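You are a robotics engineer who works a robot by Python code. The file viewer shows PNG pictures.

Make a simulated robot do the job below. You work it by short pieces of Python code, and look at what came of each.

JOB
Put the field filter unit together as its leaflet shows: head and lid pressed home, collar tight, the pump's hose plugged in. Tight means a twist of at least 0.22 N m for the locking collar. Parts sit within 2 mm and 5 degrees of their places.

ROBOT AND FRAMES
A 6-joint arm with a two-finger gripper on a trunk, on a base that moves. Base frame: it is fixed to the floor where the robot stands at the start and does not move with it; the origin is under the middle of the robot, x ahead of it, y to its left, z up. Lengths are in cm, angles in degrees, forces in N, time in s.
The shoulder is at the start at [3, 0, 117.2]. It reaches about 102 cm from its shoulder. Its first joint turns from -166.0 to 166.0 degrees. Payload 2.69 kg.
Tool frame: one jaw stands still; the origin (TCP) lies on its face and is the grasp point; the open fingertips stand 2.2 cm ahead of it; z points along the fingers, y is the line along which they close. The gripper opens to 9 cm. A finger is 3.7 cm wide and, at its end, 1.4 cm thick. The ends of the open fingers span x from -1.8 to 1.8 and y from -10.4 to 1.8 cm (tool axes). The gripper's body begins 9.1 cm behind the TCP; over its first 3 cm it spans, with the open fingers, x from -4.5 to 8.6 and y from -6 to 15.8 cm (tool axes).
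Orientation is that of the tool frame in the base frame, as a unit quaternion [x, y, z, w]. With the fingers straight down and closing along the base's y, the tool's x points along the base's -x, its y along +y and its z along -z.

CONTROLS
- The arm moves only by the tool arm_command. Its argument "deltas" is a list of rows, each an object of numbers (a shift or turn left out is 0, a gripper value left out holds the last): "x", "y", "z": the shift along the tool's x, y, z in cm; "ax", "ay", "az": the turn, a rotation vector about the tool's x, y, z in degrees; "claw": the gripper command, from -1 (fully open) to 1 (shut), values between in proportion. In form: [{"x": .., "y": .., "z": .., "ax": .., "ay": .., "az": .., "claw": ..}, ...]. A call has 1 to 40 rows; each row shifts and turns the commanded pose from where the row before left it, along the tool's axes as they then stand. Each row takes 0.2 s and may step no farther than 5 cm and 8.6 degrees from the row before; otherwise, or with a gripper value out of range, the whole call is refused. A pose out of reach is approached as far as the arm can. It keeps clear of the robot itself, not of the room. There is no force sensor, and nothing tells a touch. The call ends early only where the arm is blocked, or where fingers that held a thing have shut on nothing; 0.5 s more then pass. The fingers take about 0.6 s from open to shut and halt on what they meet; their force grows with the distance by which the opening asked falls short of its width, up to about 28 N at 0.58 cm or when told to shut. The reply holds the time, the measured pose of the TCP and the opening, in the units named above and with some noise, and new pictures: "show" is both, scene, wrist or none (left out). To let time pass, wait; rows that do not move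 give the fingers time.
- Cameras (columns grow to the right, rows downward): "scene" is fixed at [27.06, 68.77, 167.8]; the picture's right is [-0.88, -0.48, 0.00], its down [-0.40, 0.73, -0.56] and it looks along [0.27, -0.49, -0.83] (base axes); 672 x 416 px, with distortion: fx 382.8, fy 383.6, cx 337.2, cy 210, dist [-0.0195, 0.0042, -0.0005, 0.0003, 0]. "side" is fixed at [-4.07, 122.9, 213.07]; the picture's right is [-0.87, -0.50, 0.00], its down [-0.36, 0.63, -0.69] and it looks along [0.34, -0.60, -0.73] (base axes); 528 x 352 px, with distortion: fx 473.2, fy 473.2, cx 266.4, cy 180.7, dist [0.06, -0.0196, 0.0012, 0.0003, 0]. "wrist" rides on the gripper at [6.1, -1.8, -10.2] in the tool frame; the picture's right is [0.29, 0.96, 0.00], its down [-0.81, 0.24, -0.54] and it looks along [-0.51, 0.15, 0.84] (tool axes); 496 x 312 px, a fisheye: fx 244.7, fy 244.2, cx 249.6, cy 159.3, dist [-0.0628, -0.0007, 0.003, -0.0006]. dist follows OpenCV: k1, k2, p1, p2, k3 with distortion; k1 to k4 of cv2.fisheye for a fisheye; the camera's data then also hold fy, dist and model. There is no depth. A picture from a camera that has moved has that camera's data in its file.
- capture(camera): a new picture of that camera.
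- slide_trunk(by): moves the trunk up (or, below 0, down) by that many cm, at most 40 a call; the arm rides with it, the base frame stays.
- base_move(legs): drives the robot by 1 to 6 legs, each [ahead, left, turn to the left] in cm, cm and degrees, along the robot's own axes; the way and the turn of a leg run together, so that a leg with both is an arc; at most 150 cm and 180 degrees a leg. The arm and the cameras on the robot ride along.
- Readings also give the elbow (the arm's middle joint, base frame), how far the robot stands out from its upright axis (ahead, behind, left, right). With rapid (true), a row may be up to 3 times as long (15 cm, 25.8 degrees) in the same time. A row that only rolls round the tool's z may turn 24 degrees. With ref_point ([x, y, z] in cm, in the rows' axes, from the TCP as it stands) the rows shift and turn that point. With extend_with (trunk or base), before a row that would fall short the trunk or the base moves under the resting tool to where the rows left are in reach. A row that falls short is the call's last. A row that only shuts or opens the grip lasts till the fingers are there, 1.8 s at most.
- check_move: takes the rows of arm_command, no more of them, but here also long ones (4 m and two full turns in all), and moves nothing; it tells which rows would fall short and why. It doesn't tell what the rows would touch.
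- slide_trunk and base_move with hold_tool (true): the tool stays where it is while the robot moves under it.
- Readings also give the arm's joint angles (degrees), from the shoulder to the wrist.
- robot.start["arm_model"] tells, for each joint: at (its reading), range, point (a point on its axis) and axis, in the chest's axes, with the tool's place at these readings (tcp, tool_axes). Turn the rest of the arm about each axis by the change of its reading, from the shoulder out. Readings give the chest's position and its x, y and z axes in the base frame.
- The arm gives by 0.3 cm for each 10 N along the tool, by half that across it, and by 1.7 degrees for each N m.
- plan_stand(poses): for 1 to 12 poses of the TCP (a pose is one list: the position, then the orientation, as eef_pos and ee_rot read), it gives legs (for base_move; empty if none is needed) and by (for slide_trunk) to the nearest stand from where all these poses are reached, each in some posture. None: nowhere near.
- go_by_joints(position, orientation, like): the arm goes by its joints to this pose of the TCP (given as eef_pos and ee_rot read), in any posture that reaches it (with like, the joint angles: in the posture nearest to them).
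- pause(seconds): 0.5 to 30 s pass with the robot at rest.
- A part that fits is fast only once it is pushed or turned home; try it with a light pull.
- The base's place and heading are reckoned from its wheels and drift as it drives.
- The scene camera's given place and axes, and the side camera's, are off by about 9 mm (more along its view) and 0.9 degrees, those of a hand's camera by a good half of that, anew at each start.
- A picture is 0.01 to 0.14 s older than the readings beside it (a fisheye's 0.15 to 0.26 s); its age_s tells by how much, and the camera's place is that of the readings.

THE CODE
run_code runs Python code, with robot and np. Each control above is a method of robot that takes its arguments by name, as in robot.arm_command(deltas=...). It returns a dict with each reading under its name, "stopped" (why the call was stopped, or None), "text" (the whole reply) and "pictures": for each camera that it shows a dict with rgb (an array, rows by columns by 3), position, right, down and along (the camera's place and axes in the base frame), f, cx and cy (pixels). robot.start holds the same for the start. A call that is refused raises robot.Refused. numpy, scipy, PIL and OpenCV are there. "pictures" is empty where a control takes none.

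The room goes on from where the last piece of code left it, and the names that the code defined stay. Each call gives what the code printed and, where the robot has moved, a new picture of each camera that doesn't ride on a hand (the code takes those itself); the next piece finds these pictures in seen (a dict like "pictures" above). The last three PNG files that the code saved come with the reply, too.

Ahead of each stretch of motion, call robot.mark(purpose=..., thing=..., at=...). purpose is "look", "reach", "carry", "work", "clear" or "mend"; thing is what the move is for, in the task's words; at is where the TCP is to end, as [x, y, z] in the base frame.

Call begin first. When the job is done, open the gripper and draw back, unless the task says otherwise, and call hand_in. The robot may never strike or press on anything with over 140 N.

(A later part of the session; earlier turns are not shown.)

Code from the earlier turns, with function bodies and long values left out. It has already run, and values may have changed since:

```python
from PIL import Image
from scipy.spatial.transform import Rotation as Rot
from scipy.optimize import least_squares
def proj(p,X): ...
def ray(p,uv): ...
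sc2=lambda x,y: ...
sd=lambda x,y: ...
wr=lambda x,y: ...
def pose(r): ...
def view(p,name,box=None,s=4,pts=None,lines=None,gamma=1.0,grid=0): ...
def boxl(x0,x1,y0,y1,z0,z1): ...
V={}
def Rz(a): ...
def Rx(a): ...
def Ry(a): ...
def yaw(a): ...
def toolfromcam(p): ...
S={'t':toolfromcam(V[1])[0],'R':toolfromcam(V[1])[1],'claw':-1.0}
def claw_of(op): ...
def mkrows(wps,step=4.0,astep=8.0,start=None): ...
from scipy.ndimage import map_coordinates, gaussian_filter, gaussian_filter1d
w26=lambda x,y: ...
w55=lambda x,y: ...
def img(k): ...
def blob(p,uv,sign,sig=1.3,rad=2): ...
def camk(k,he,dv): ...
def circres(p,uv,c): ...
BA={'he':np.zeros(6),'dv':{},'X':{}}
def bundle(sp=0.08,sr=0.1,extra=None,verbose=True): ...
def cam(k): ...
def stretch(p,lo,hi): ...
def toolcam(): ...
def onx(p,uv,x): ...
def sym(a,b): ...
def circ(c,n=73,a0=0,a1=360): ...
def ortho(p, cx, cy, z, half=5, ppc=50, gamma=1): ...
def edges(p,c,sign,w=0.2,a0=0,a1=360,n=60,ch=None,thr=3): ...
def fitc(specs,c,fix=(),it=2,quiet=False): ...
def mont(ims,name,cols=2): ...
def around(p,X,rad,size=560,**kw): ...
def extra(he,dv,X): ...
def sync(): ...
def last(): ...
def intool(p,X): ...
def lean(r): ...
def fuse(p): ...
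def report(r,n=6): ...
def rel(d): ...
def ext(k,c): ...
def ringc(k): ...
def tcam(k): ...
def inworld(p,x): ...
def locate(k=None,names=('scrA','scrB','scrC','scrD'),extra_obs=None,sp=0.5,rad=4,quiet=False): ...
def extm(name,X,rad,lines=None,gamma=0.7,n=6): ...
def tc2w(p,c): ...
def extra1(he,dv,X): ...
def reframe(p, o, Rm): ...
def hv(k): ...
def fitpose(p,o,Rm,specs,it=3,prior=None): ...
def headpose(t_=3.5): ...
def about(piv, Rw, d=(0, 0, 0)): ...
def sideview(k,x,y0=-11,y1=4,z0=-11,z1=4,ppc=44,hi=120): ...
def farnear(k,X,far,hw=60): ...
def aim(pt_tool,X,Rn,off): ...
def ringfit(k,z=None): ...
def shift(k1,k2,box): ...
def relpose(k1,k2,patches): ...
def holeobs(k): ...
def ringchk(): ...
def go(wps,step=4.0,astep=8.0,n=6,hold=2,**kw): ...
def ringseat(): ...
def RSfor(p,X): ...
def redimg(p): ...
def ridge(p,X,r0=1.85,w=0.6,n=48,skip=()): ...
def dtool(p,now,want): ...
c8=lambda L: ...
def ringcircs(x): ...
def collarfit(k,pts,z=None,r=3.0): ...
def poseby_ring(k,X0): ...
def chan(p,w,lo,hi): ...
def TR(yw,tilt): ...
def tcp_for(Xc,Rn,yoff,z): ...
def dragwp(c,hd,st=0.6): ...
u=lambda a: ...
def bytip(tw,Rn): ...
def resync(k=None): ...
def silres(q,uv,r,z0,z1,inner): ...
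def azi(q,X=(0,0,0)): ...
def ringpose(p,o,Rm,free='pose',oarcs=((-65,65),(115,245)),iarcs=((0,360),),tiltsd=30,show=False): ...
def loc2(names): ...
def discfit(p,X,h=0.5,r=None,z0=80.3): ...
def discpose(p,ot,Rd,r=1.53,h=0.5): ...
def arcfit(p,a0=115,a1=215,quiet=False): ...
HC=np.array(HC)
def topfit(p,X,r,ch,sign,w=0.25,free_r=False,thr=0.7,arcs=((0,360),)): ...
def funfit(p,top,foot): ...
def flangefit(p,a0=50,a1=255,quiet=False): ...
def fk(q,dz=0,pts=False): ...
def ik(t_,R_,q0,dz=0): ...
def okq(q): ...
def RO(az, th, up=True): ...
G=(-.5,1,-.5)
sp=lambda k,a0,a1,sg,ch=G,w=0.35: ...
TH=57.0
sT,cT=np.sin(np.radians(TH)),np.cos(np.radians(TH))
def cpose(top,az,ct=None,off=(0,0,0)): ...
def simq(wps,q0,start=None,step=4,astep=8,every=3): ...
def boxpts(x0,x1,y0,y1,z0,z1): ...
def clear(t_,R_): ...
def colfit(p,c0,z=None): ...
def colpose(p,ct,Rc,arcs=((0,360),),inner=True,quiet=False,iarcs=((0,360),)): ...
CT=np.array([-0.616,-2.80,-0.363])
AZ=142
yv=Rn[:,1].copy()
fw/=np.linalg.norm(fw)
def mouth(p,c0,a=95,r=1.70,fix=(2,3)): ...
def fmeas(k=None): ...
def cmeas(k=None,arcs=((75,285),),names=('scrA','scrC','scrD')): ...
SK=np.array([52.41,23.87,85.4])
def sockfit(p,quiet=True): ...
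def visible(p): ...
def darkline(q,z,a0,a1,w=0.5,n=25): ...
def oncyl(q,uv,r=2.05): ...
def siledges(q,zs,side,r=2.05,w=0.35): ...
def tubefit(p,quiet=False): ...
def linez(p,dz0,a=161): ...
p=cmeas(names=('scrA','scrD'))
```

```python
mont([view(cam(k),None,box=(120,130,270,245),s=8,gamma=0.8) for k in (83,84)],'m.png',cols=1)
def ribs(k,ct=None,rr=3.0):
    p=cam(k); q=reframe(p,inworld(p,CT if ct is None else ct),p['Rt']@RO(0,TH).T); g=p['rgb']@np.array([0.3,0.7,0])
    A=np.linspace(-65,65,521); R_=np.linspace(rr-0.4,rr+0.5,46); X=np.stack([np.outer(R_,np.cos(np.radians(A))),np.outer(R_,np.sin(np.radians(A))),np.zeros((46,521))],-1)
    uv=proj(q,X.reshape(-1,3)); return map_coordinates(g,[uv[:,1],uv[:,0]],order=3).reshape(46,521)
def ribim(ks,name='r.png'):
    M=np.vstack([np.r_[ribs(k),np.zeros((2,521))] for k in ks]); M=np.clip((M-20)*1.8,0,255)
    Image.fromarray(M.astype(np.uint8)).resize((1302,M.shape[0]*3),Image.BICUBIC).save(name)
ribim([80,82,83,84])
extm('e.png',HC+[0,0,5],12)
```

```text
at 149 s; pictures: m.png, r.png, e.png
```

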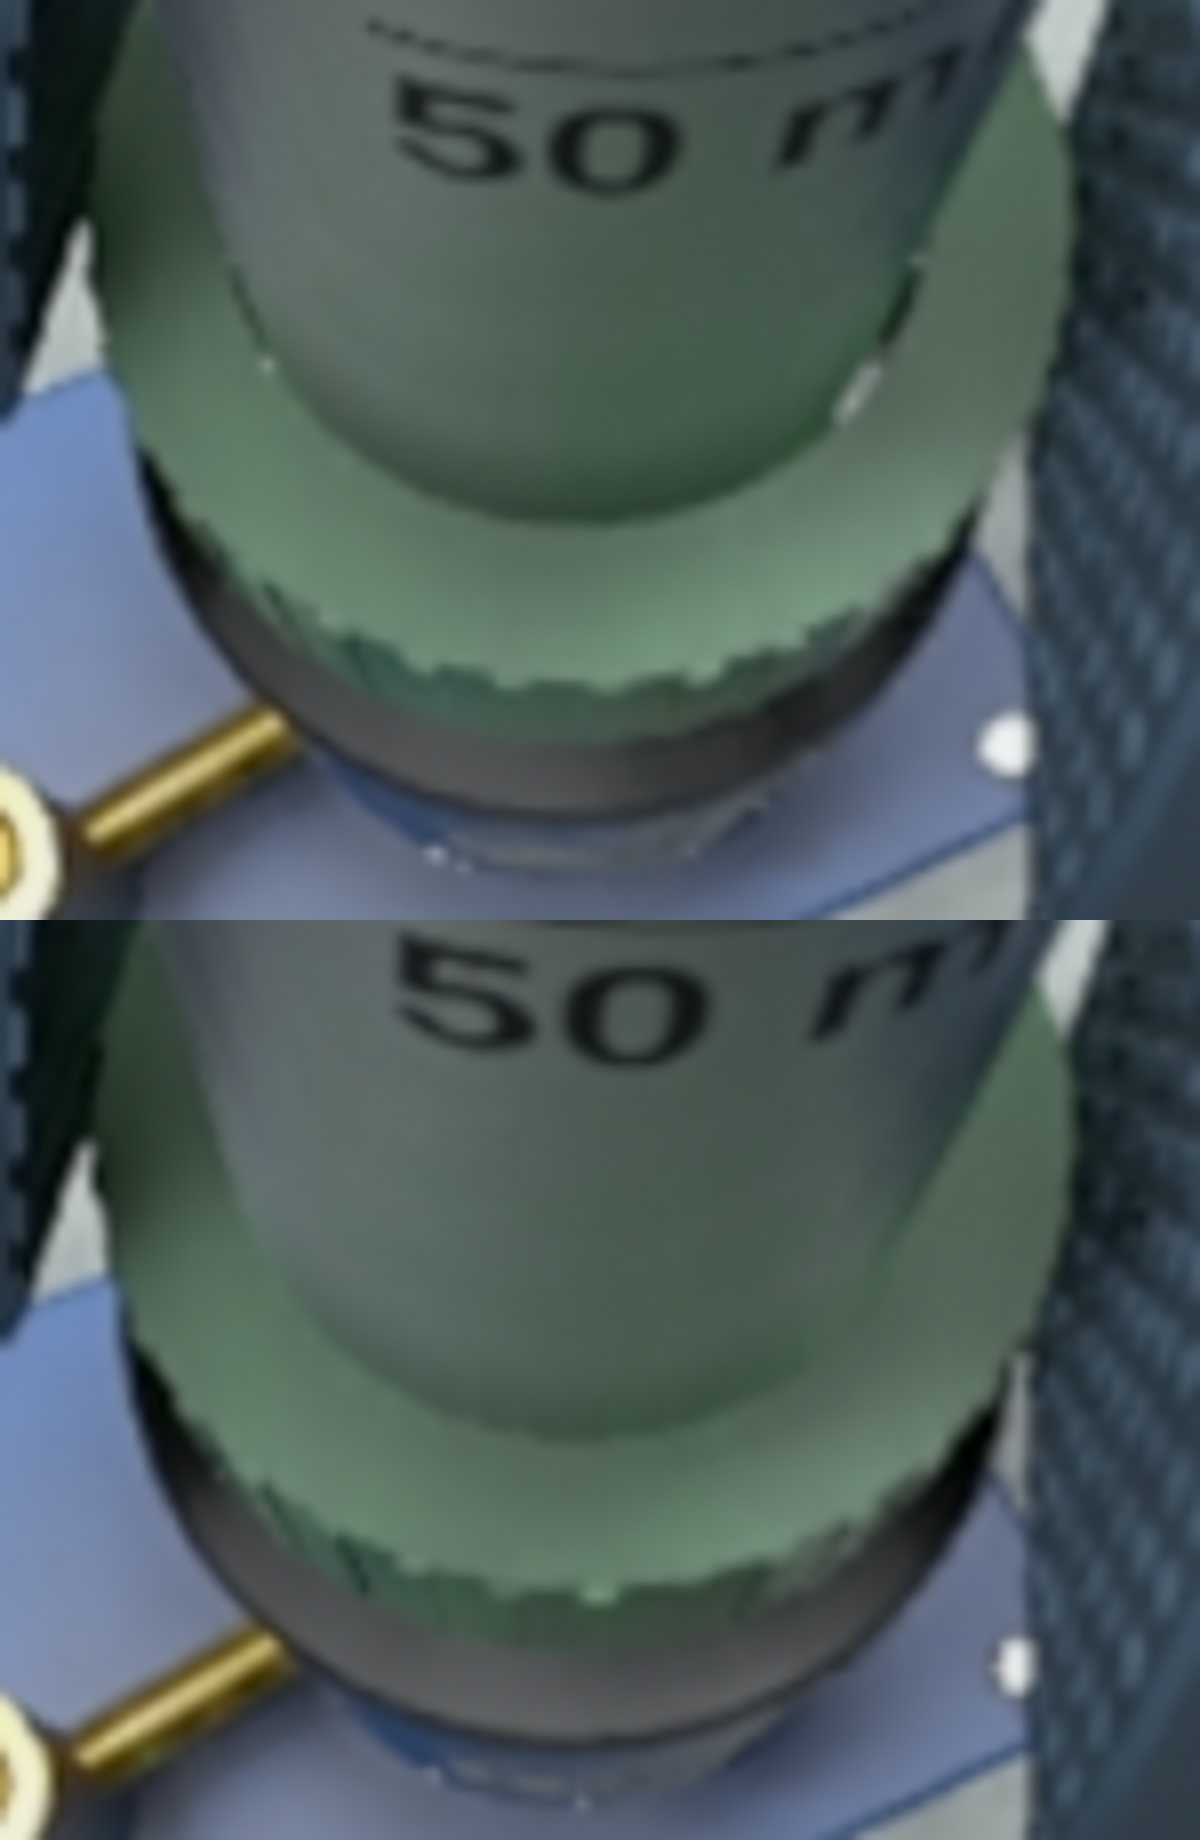

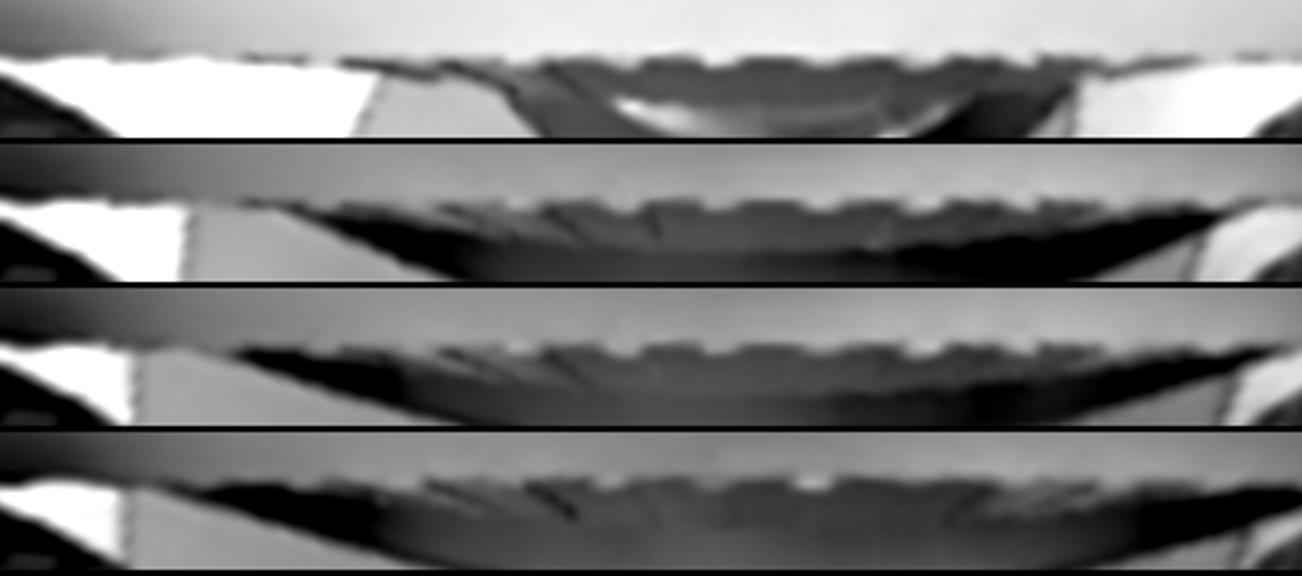

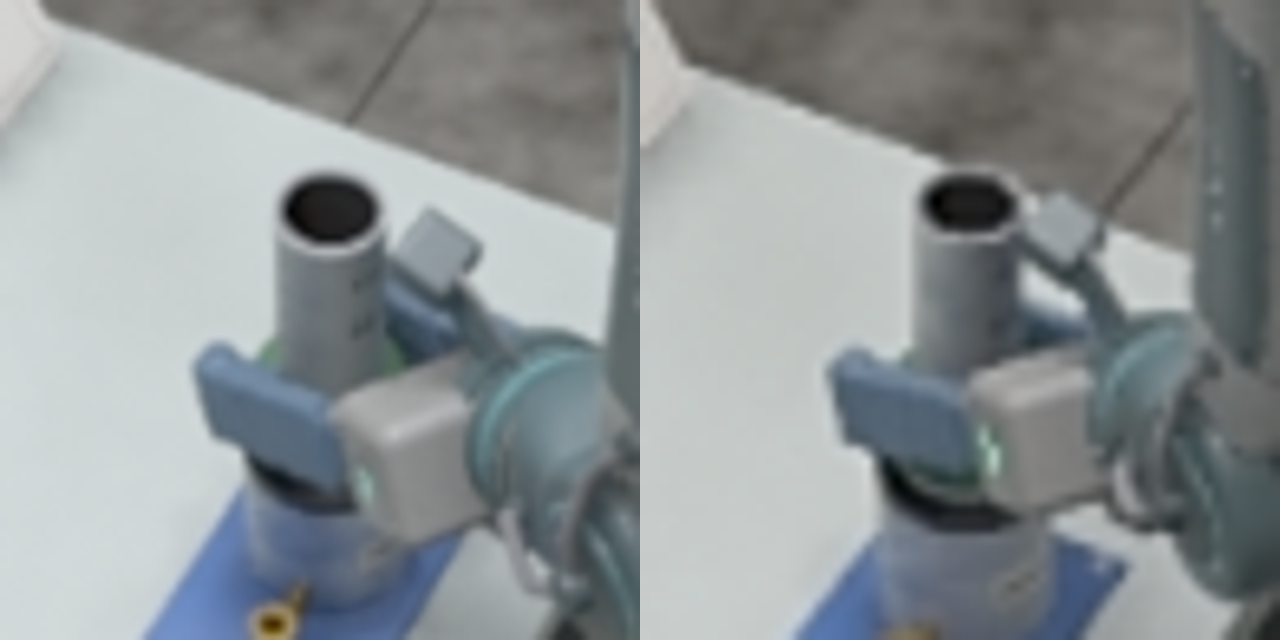

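```python
CTN=CT+0.07*np.array([cT,0,sT])+[0,-0.03,0]
CTC=CTN+[0,0,0.3]
def leanoff(az):
    u=np.array([np.cos(np.radians(az)),np.sin(np.radians(az))]); t_=HC[:2]-(RO(az,TH)@CTC)[:2]; w=t_+20*u
    return np.array([92*0.00004*((w[0]+t_[0])/2-53),92*0.00006*(w[1]-22),0])
PIV=S['t']+S['R']@CTC+leanoff(142); print(PIV)
def orbit(a1,dz=0,dxy=(0,0),op=None,st=7.0):
    global AZ,PIV,fw,yv
    n=int(np.ceil(abs(a1-AZ)/st)); wps=[]; d=np.array([dxy[0],dxy[1],dz])
    for i in range(1,n+1):
        a=AZ+(a1-AZ)*i/n; t_,R_=cpose(PIV+d*i/n-leanoff(a),a,CTC); wps.append((t_,R_,op if i==1 else None))
    rows,_,_=mkrows(wps); ck=robot.check_move(deltas=rows)
    assert 'every row is in reach' in ck['text'],ck['text']
    go(wps); AZ=a1; PIV=PIV+d; Rn=RO(AZ,TH); yv=Rn[:,1].copy(); fw=np.array([Rn[0,2],Rn[1,2],0]); fw/=np.linalg.norm(fw)
def poseavg(n=12):
    T=[];Q=[]
    for i in range(n):
        p=robot.capture(camera='wrist')['pictures']['wrist']; t_,R_=toolfromcam(p); T.append(t_); Q.append(Rot.from_matrix(R_@S['R'].T).as_rotvec(degrees=True))
    d=np.mean(T,0)-V[max(V)]['tm']; print('avg cam-model',d,'fw,y',(d@fw).round(3),(d@yv).round(3),'sd',np.std(T,0),'rot',np.mean(Q,0),'sd',np.std(Q,0))
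poseavg()
robot.mark(purpose='work',thing='locking collar',at=list(cpose(PIV,-130,CTC)[0]))
orbit(107,-0.18,op=5.76)
poseavg()
p=last(); view(p,'w.png',s=2.6,gamma=0.9); ribim([83,84,85])
```

```text
[53.419 17.061 92.137]
avg cam-model [-0.016 -0.21   0.104] fw,y 0.116 0.175 sd [0. 0. 0.] rot [ 0.084 -0.067  0.354] sd [0. 0. 0.]
V85 time 150.2 stopped=None op=5.92 cmd=[50.825 15.856 92.439] model=[50.838 16.012 92.543] cam-model=[ 0.035 -0.079  0.294] read-model=[ 0.042 -0.012  0.117] rot err=[-0.092 -0.178  0.116] J=[-17.5, 47.4, 0.0, 121.4, -82.6, 57.9, -13.0] trunk=[-24.0, 30.0]
   lean [0.0026, 0.0006, 1.0]
avg cam-model [ 0.035 -0.079  0.294] fw,y 0.086 -0.01 sd [0. 0. 0.] rot [-0.092 -0.178  0.116] sd [0. 0. 0.]
at 150 s; pictures: scene, side, w.png, r.png
```

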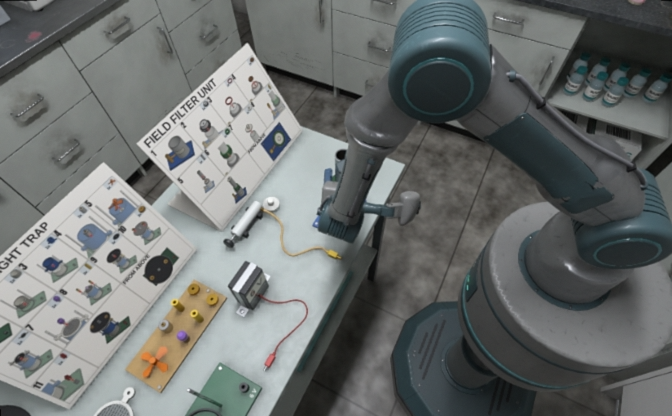

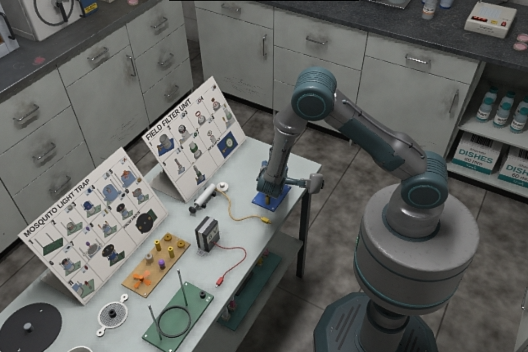

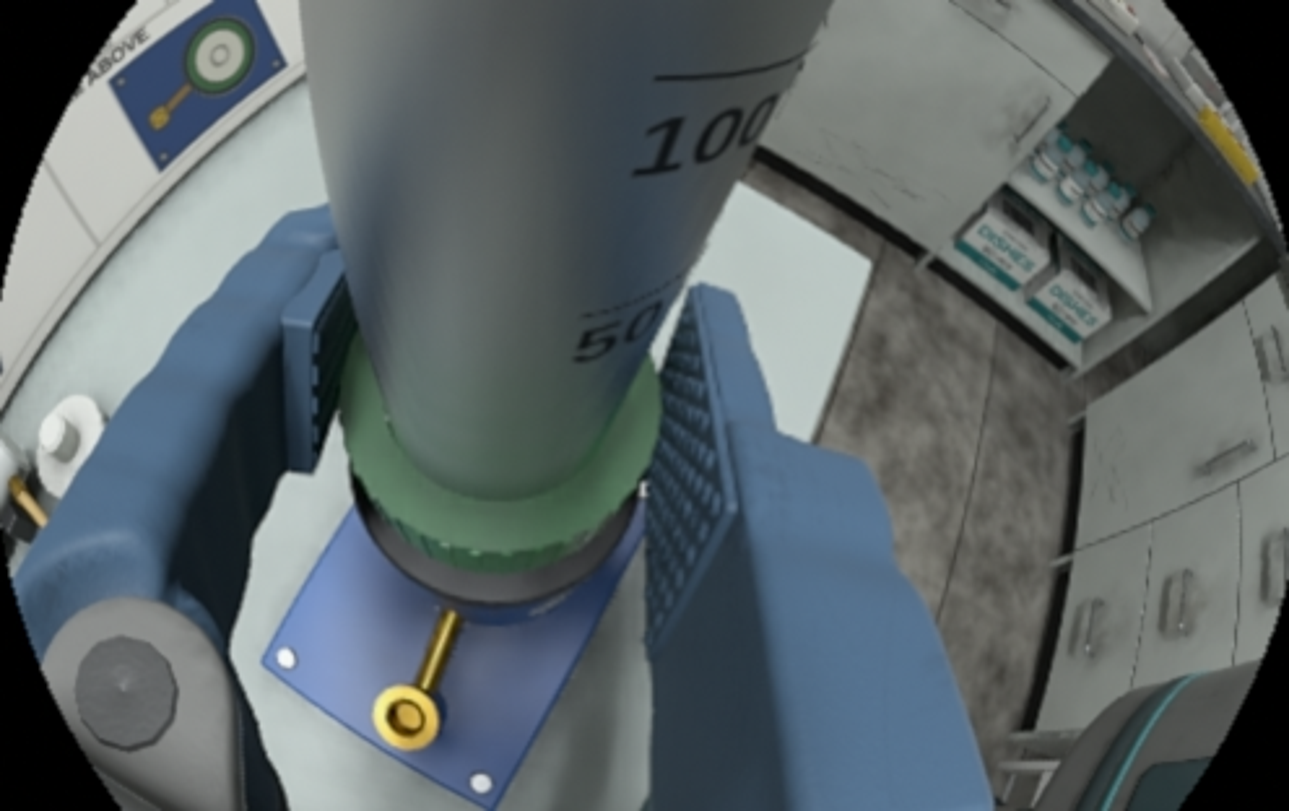

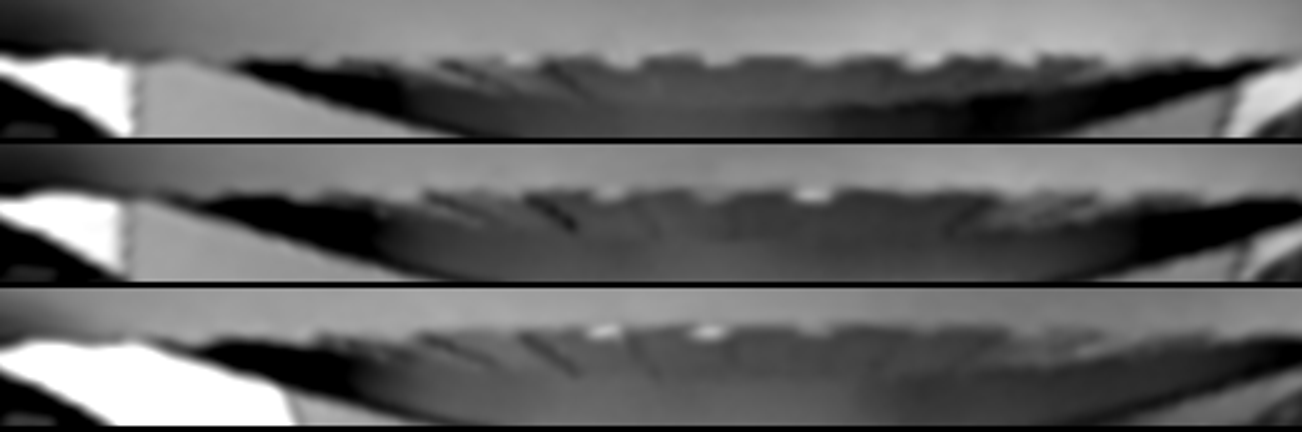

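```python
def colsil(p,quiet=False):
    o=inworld(p,CTN)
    for it in range(3):
        q=reframe(p,o,np.eye(3)); a=azi(q)
        eo=np.concatenate([edges(q,[0,0,0,3.0],-1,0.25,a+x,a+y,n=int((y-x)/2),ch=G,thr=1.0) for x,y in ((75,135),(225,285))]+[edges(q,[0,0,0,3.0],-1,0.2,a+140,a+220,n=40,ch=(0,1,0),thr=1.5)])
        g=lambda x:circres(reframe(p,o+x,np.eye(3)),eo,np.array([0,0,0,3.0]))
        s=least_squares(g,np.zeros(3),loss='soft_l1',f_scale=0.5); o=o+s.x
    d=intool(p,o)-CT
    if not quiet: print('collar in grip: fw %.3f y %.3f up %.3f'%(d@[cT,0,sT],d[1],d@[sT,0,-cT]),'world-HC',o-HC,'top z',o[2].round(3),np.median(abs(s.fun)).round(2))
    return o
locate(84,('scrD',),sp=0.12); locate(85,('scrC','scrD'),sp=0.2)
for k in (80,81,82,83,84,85):
    o=colsil(cam(k))
    if k>81:
        t_=tubefit(cam(k)); q=cam(k); d=t_-o; print('    tube-collar',(d[:2]@(q['Rt'][:2,2]/sT)).round(3),(d[:2]@q['Rt'][:2,1]).round(3))
linez(cam(85),8.3,a=150); linez(cam(84),8.2,a=150)
```

```text
located [52.178 14.55  92.696] minus model [ 0.186 -0.185 -0.016] res [ 0.01 -0.03]
located [50.85  15.697 92.745] minus model [ 0.013 -0.315  0.202] res [-0.1   0.09  0.09 -0.11]
collar in grip: fw 0.024 y -0.002 up -0.082 world-HC [ 0.098  0.102 11.468] top z 102.083 0.26
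collar in grip: fw 0.027 y -0.004 up -0.094 world-HC [-0.023  0.071  7.631] top z 98.246 0.28
collar in grip: fw 0.019 y 0.002 up -0.075 world-HC [-0.011 -0.043  3.65 ] top z 94.265 0.46
    tube-collar -0.019 0.022
collar in grip: fw 0.014 y 0.000 up -0.094 world-HC [-0.143 -0.071  2.446] top z 93.061 0.52
    tube-collar 0.032 -0.013
collar in grip: fw 0.103 y 0.005 up -0.122 world-HC [ 0.055 -0.024  1.644] top z 92.259 0.48
    tube-collar -0.144 0.04
collar in grip: fw 0.121 y -0.023 up 0.032 world-HC [-0.013 -0.086  1.849] top z 92.464 0.3
    tube-collar -0.09 0.05
lines above collar [[8.409, 0.019], [5.86, 0.046]] tube-collar 0.031 0.027
lines above collar [[8.282, 0.002], [5.742, 0.011]] tube-collar -0.007 0.06
at 150 s; pictures: none, as the robot has not moved
```

```python
def ribs(k,ct=None,rr=3.0):
    p=cam(k); o=colsil(p,True); q=reframe(p,o,p['Rt']@RO(0,TH).T); g=p['rgb']@np.array([0.3,0.7,0])
    A=np.linspace(-65,65,521); R_=np.linspace(rr-0.4,rr+0.5,46); X=np.stack([np.outer(R_,np.cos(np.radians(A))),np.outer(R_,np.sin(np.radians(A))),np.zeros((46,521))],-1)
    uv=proj(q,X.reshape(-1,3)); M=map_coordinates(g,[uv[:,1],uv[:,0]],order=3).reshape(46,521)
    v=M[16:27].mean(0); v=v-gaussian_filter(v,25); w=np.exp(-((A-10)/22)**2); z=(v*w*np.exp(2j*np.pi*A/10)).sum()/w.sum()
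    print('V%d rib phase %.1f amp %.1f'%(k,(np.degrees(np.angle(z))/36)%10,abs(z)),end='; '); colsil(p)
    return M
orbit(32,-0.06)
p=last(); view(p,'w.png',s=2.6,gamma=0.9,pts=[BA['X'][n] for n in('scrA','scrB','scrC','scrD')]); ribim([83,84,85,86])
```

```text
V86 time 152.9 stopped=None op=5.92 cmd=[51.623 19.248 92.379] model=[51.729 19.422 92.43 ] cam-model=[0.028 0.031 0.198] read-model=[0.071 0.018 0.23 ] rot err=[0.105 0.226 0.425] J=[-7.1, 64.1, 0.0, 74.7, -21.0, 95.0, -16.5] trunk=[-24.0, 30.0]
   lean [0.0036, 0.0008, 1.0]
V83 rib phase 7.0 amp 4.8; collar in grip: fw 0.014 y 0.000 up -0.094 world-HC [-0.143 -0.071  2.446] top z 93.061 0.52
V84 rib phase 5.7 amp 4.1; collar in grip: fw 0.103 y 0.005 up -0.122 world-HC [ 0.055 -0.024  1.644] top z 92.259 0.48
V85 rib phase 6.1 amp 3.3; collar in grip: fw 0.121 y -0.023 up 0.032 world-HC [-0.013 -0.086  1.849] top z 92.464 0.3
V86 rib phase 7.1 amp 4.0; collar in grip: fw 0.197 y -0.013 up 0.151 world-HC [0.208 0.177 1.675] top z 92.29 0.44
at 153 s; pictures: scene, side, w.png, r.png
```

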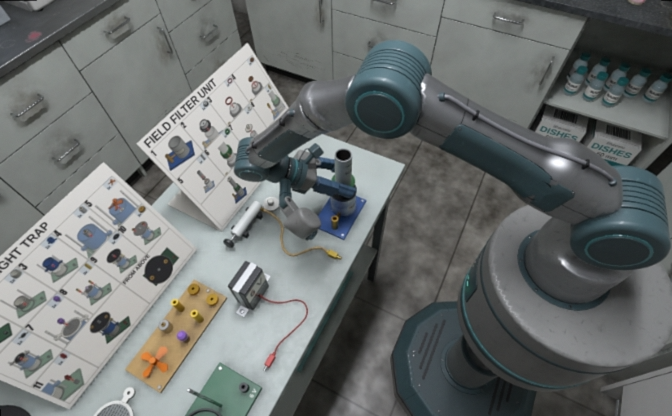

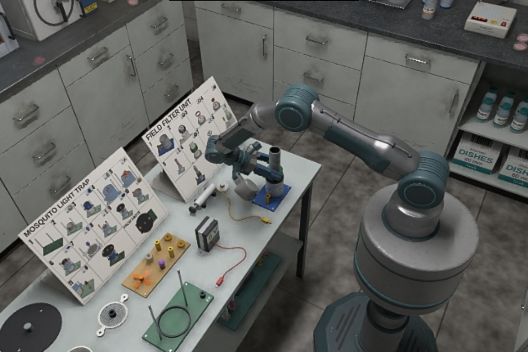

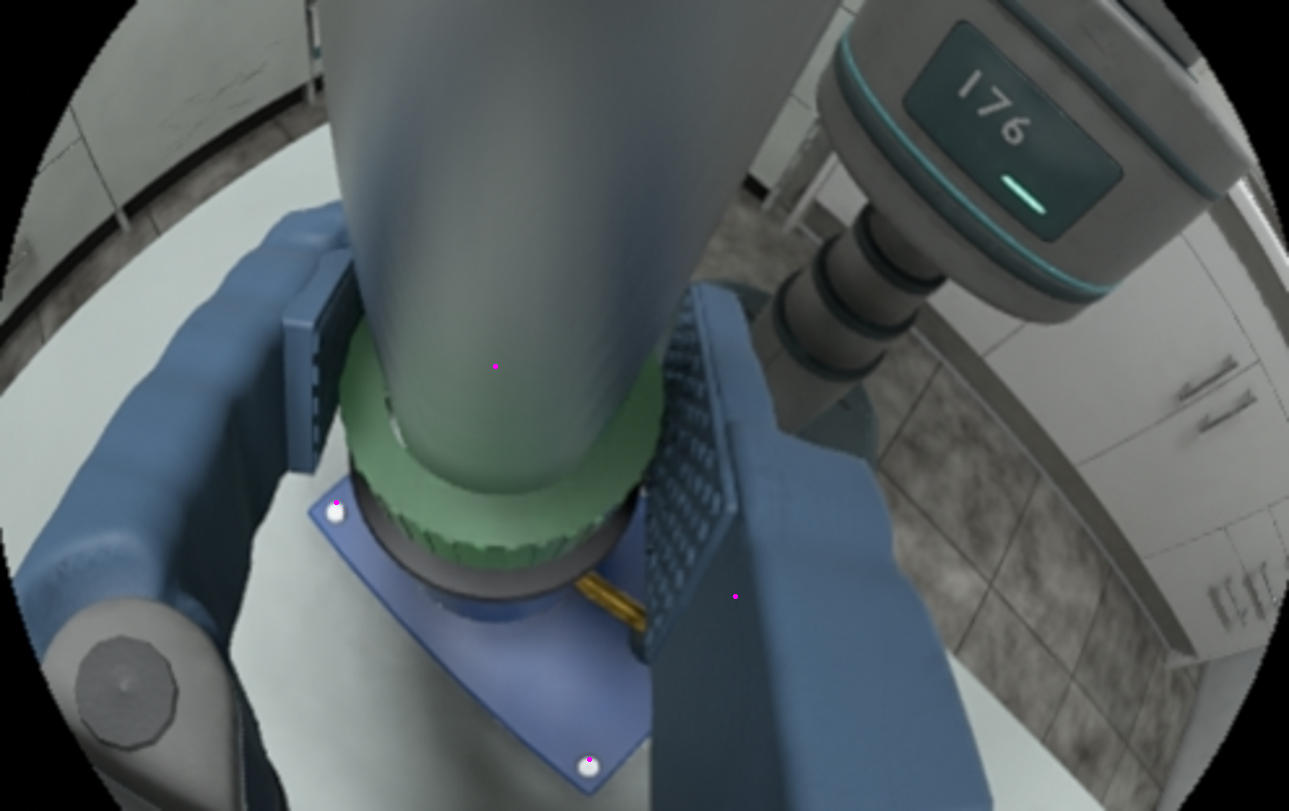

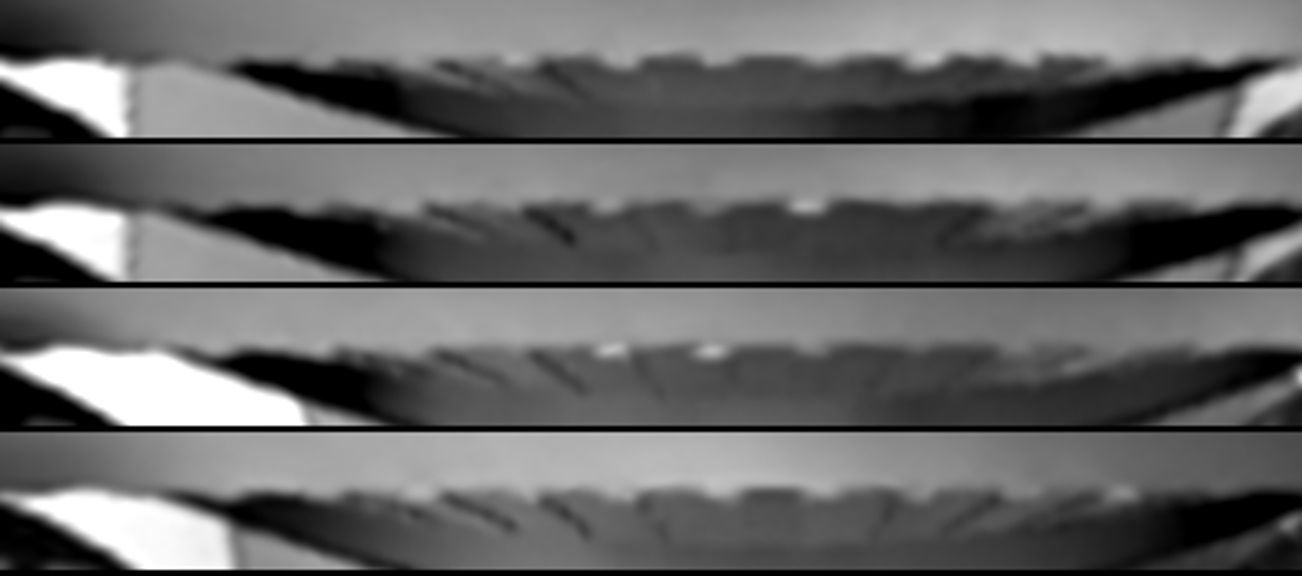

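```python
BA['dv'][86]=np.array([-0.2,-0.15,0.15,0,0,0])
def loc3(names,k=None,sp=0.25):
    k=k or max(V); p=cam(k); o=colsil(p,True); d=BA['dv'].get(k,np.zeros(6)).copy(); d[:2]+=HC[:2]-o[:2]; BA['dv'][k]=d; p0=cam(k); obs={}
    for n in names:
        X=BA['X'][n]; sg=0.36*245/np.linalg.norm(X-p0['position'])*0.58; obs[n]=blob(p0,proj(p0,X)[0],1,sg,3)
    return locate(k,(),obs,sp=sp)
p=loc3(('scrB','scrC')); colsil(p); t_=tubefit(p); print(t_[:2]-HC[:2])
extm('e.png',HC+[0,0,1],6)
def flrel(k):
    p=cam(k); o=colsil(p,True); a=azi(p,o)+180
    e=edges(p,[o[0],o[1],o[2]-3.6,3.45],1,0.3,a-55,a+55,n=70,ch=(-1,0,1),thr=0.8)
    g=lambda x:silres(reframe(p,o+[0,0,-x[0]]+x[1]*p['Rt'][:,1],np.eye(3)),e,3.49,-0.55,0,False)
    s=least_squares(g,[3.4,0],loss='cauchy',f_scale=0.3); print(k,'collar top above flange',s.x,len(e),np.median(abs(s.fun)).round(2))
for k in (82,83,84,85,86): flrel(k)
```

```text
located [51.5   19.238 92.588] minus model [-0.228 -0.184  0.158] res [ 0.01 -0.02 -0.01  0.01]
collar in grip: fw 0.197 y -0.013 up 0.150 world-HC [-0.027 -0.014  1.792] top z 92.408 0.45
[0.088 0.113]
82 collar top above flange [ 4.702 -0.011] 63 0.27
83 collar top above flange [ 2.273 -0.05 ] 66 0.79
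84 collar top above flange [3.671 0.006] 59 0.3
85 collar top above flange [3.918 0.001] 67 0.58
86 collar top above flange [ 3.929 -0.07 ] 64 0.22
at 153 s; pictures: e.png
```

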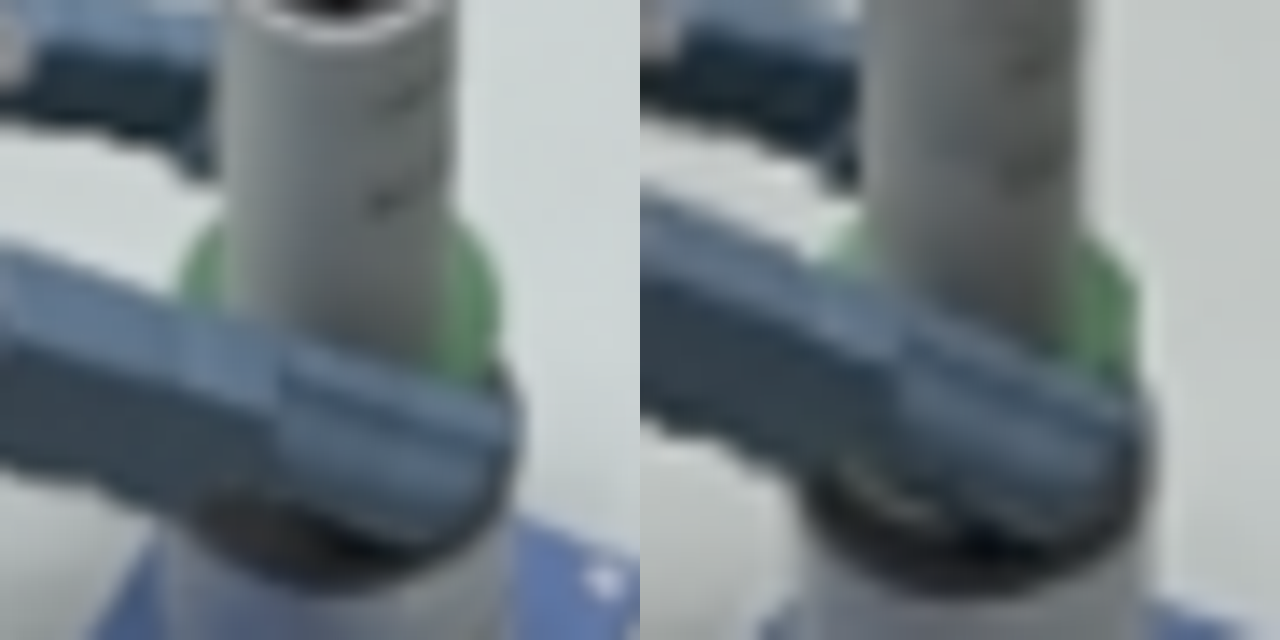

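```python
orbit(-43,-0.03)
p=last(); view(p,'w.png',s=2.6,gamma=0.9,pts=[BA['X'][n] for n in('scrA','scrB','scrC','scrD')]); ribim([85,86,87])
extm('e.png',HC+[0,0,1],6)
```

```text
V87 time 155.6 stopped=None op=5.92 cmd=[55.082 19.437 92.349] model=[55.233 19.482 92.367] cam-model=[-0.061 -0.049  0.186] read-model=[-0.023 -0.262  0.033] rot err=[ 0.054 -0.023  0.274] J=[13.5, 67.3, 0.0, 67.2, 24.6, 97.8, 20.5] trunk=[-24.0, 30.0]
   lean [0.0041, -0.0006, 1.0]
V85 rib phase 6.1 amp 3.3; collar in grip: fw 0.121 y -0.023 up 0.032 world-HC [-0.013 -0.086  1.849] top z 92.464 0.3
V86 rib phase 7.1 amp 4.0; collar in grip: fw 0.197 y -0.013 up 0.150 world-HC [-0.027 -0.014  1.792] top z 92.408 0.45
V87 rib phase 7.7 amp 3.0; collar in grip: fw 0.206 y -0.010 up 0.206 world-HC [ 0.226 -0.001  1.673] top z 92.289 0.47
at 156 s; pictures: scene, side, w.png, r.png, e.png
```

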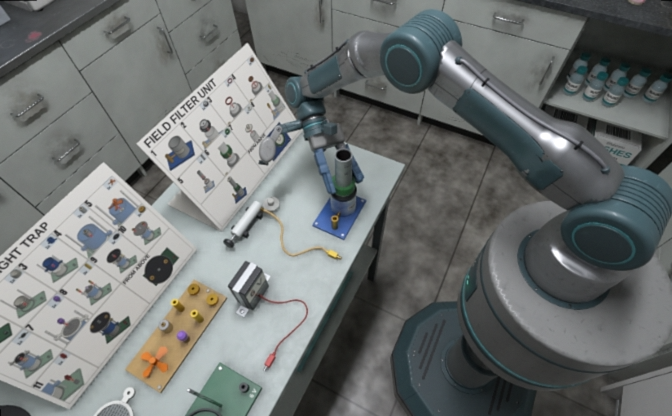

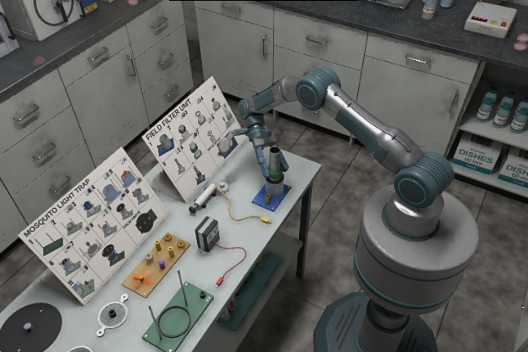

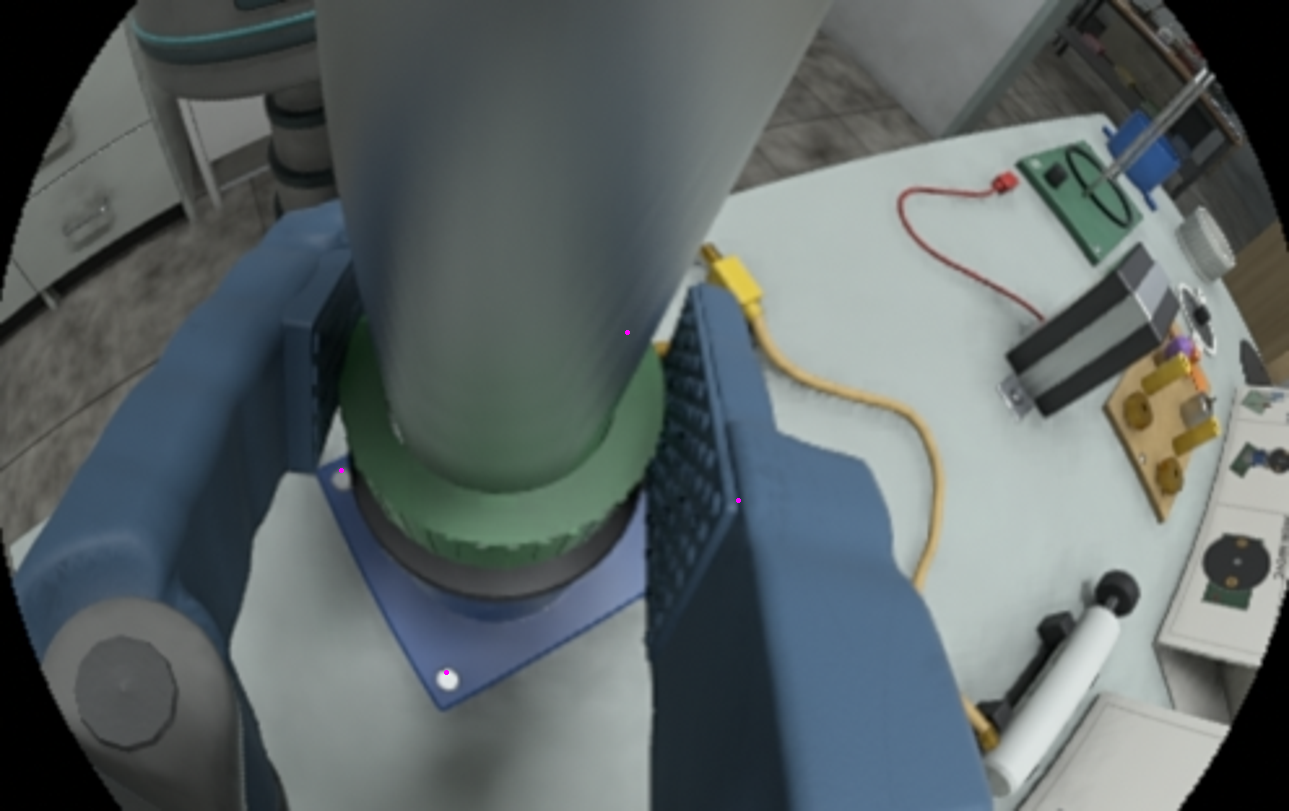

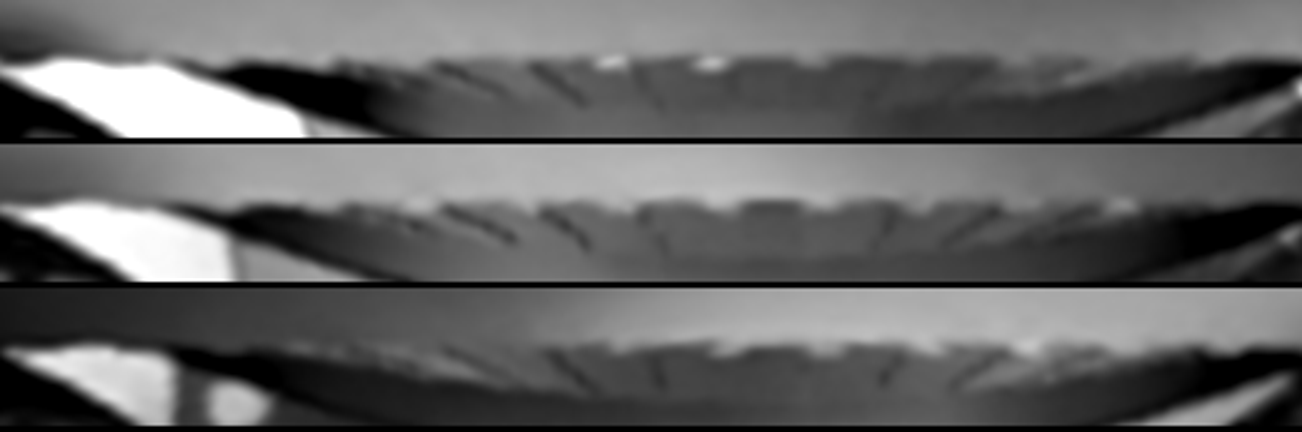

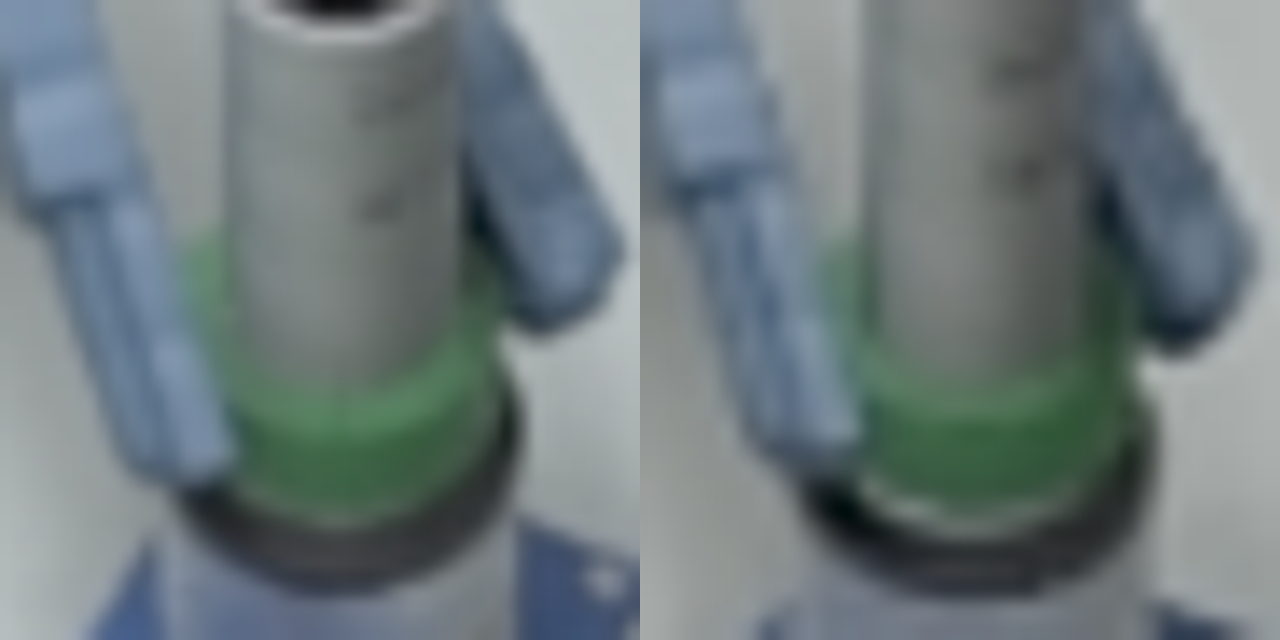

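```python
orbit(-98,-0.04)
p=last(); view(p,'w.png',s=2.6,gamma=0.9,pts=[BA['X'][n] for n in('scrA','scrB','scrC','scrD')]); ribim([86,87,88])
extm('e.png',HC+[0,0,1],6)
```

```text
V88 time 157.7 stopped=None op=5.92 cmd=[56.259 17.119 92.309] model=[56.318 17.099 92.377] cam-model=[-0.046 -0.026  0.158] read-model=[-0.048 -0.099 -0.077] rot err=[0.049 0.181 0.289] J=[25.9, 55.2, 0.0, 97.9, 59.0, 68.4, 27.6] trunk=[-24.0, 30.0]
   lean [0.0031, -0.0013, 1.0]
V86 rib phase 7.1 amp 4.0; collar in grip: fw 0.197 y -0.013 up 0.150 world-HC [-0.027 -0.014  1.792] top z 92.408 0.45
V87 rib phase 7.7 amp 3.0; collar in grip: fw 0.206 y -0.010 up 0.206 world-HC [ 0.226 -0.001  1.673] top z 92.289 0.47
V88 rib phase 8.5 amp 1.4; collar in grip: fw 0.200 y -0.028 up 0.276 world-HC [ 0.039 -0.078  1.76 ] top z 92.375 0.42
at 158 s; pictures: scene, side, w.png, r.png, e.png
```

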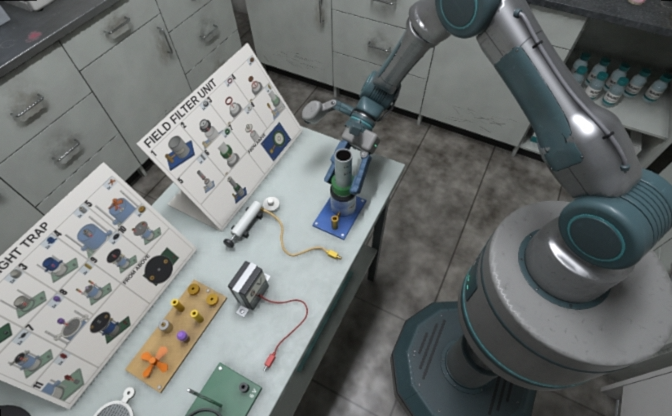

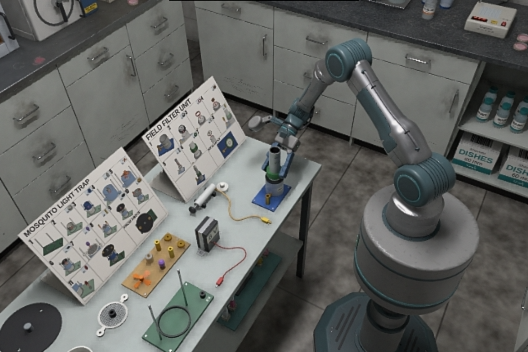

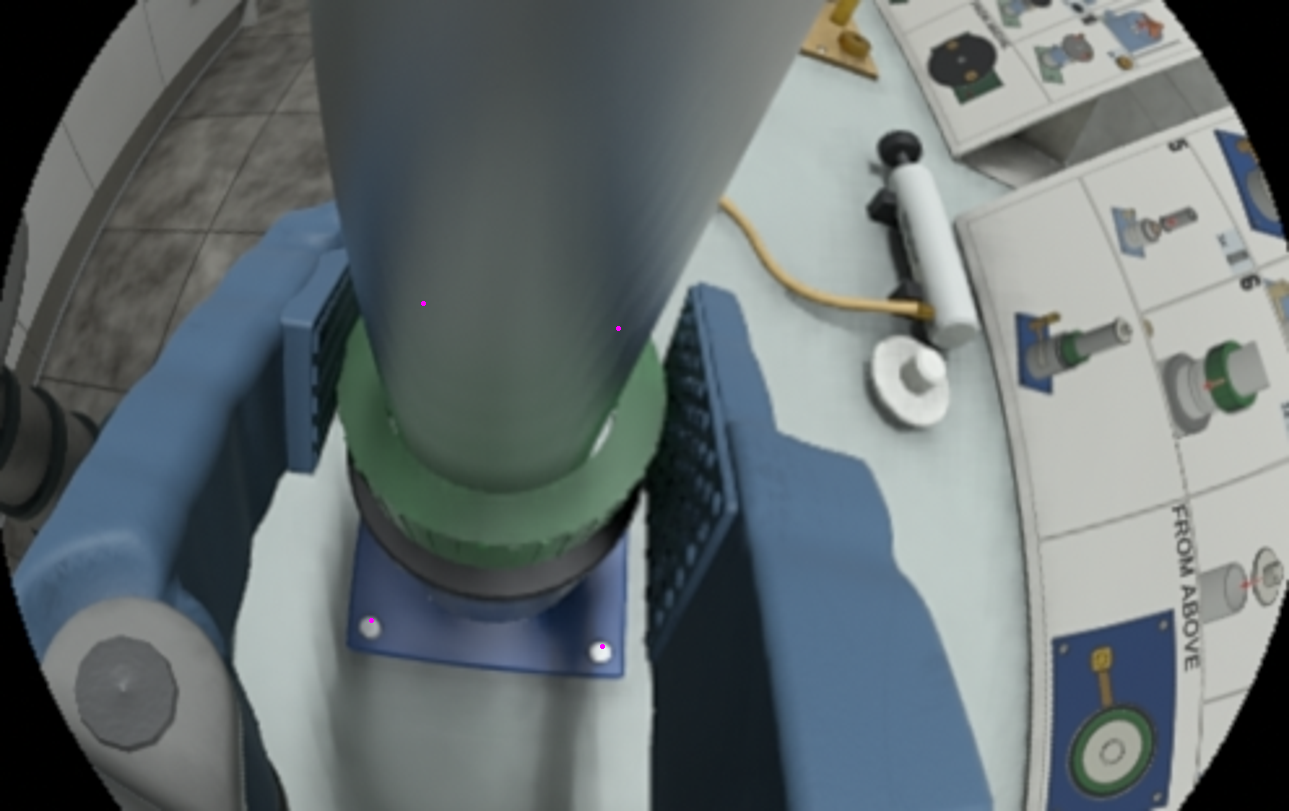

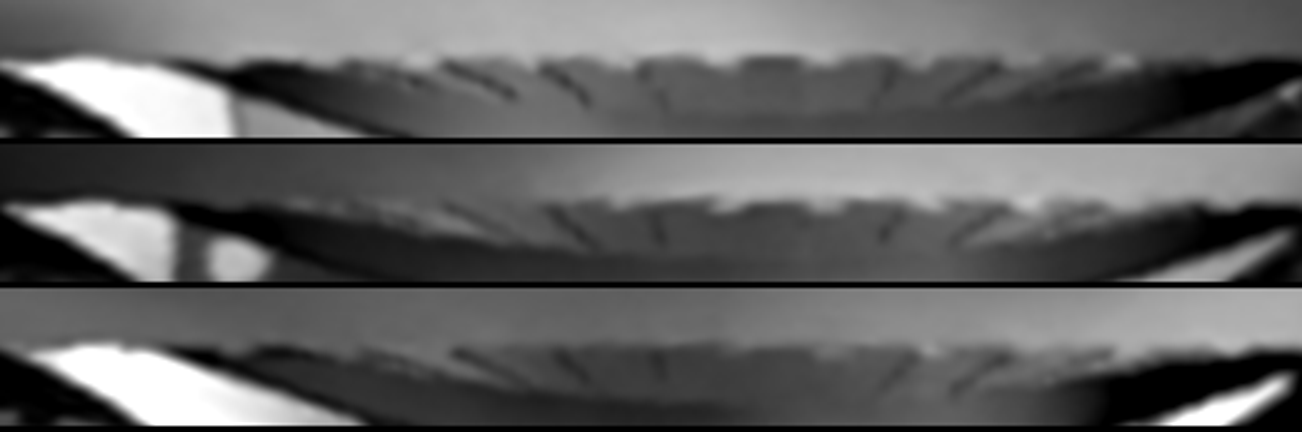

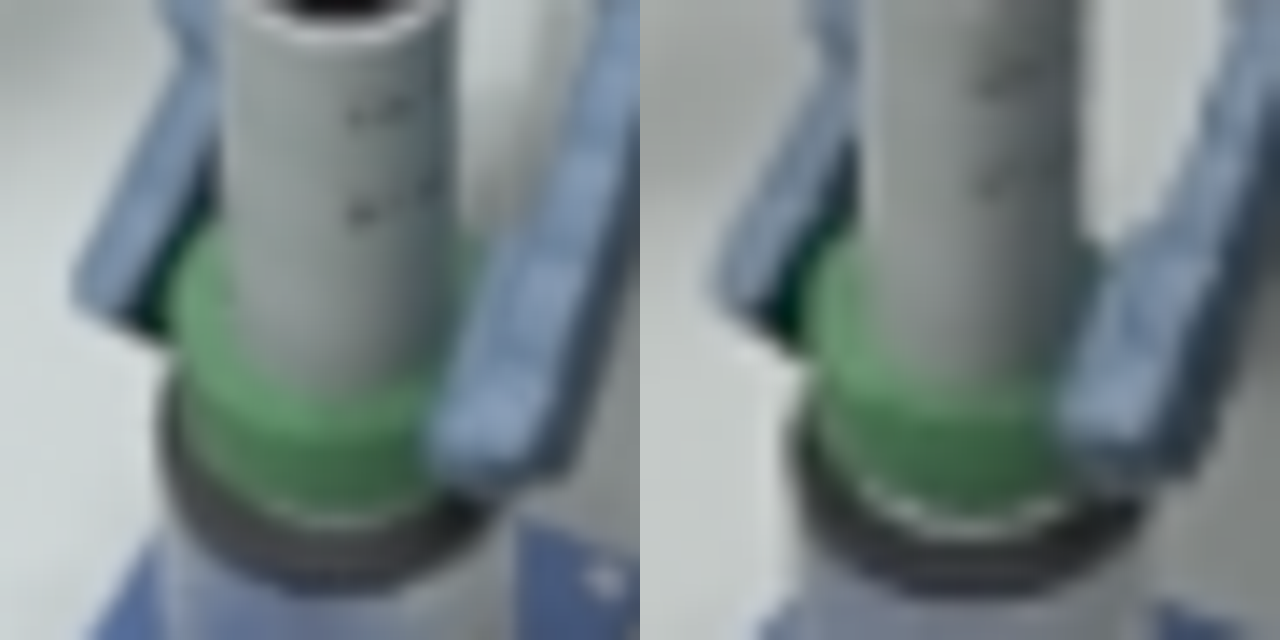

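```python
p=loc3(('scrA','scrB'),88); colsil(p)
orbit(-133,-0.12)
p=last(); view(p,'w.png',s=2.6,gamma=0.9,pts=[BA['X'][n] for n in('scrA','scrB','scrC','scrD')]); ribim([87,88,89])
extm('e.png',HC+[0,0,1],6)
```

```text
located [56.321 17.302 92.51 ] minus model [0.003 0.204 0.133] res [ 0.01 -0.1   0.    0.1 ]
collar in grip: fw 0.199 y -0.028 up 0.278 world-HC [0.052 0.136 1.862] top z 92.477 0.42
V89 time 159.2 stopped=None op=5.92 cmd=[55.721 15.48  92.189] model=[55.762 15.451 92.265] cam-model=[-0.081  0.022  0.188] read-model=[-0.072 -0.161 -0.055] rot err=[ 0.157 -0.322  0.295] J=[28.3, 48.3, 0.0, 120.3, 97.1, 55.2, 13.1] trunk=[-24.0, 30.0]
   lean [0.0029, -0.0014, 1.0]
V87 rib phase 7.7 amp 3.0; collar in grip: fw 0.206 y -0.010 up 0.206 world-HC [ 0.226 -0.001  1.673] top z 92.289 0.47
V88 rib phase 8.5 amp 1.4; collar in grip: fw 0.199 y -0.028 up 0.278 world-HC [0.052 0.136 1.862] top z 92.477 0.42
V89 rib phase 8.9 amp 3.1; collar in grip: fw 0.188 y -0.005 up 0.381 world-HC [-0.03  -0.089  1.741] top z 92.356 0.33
at 159 s; pictures: scene, side, w.png, r.png, e.png
```

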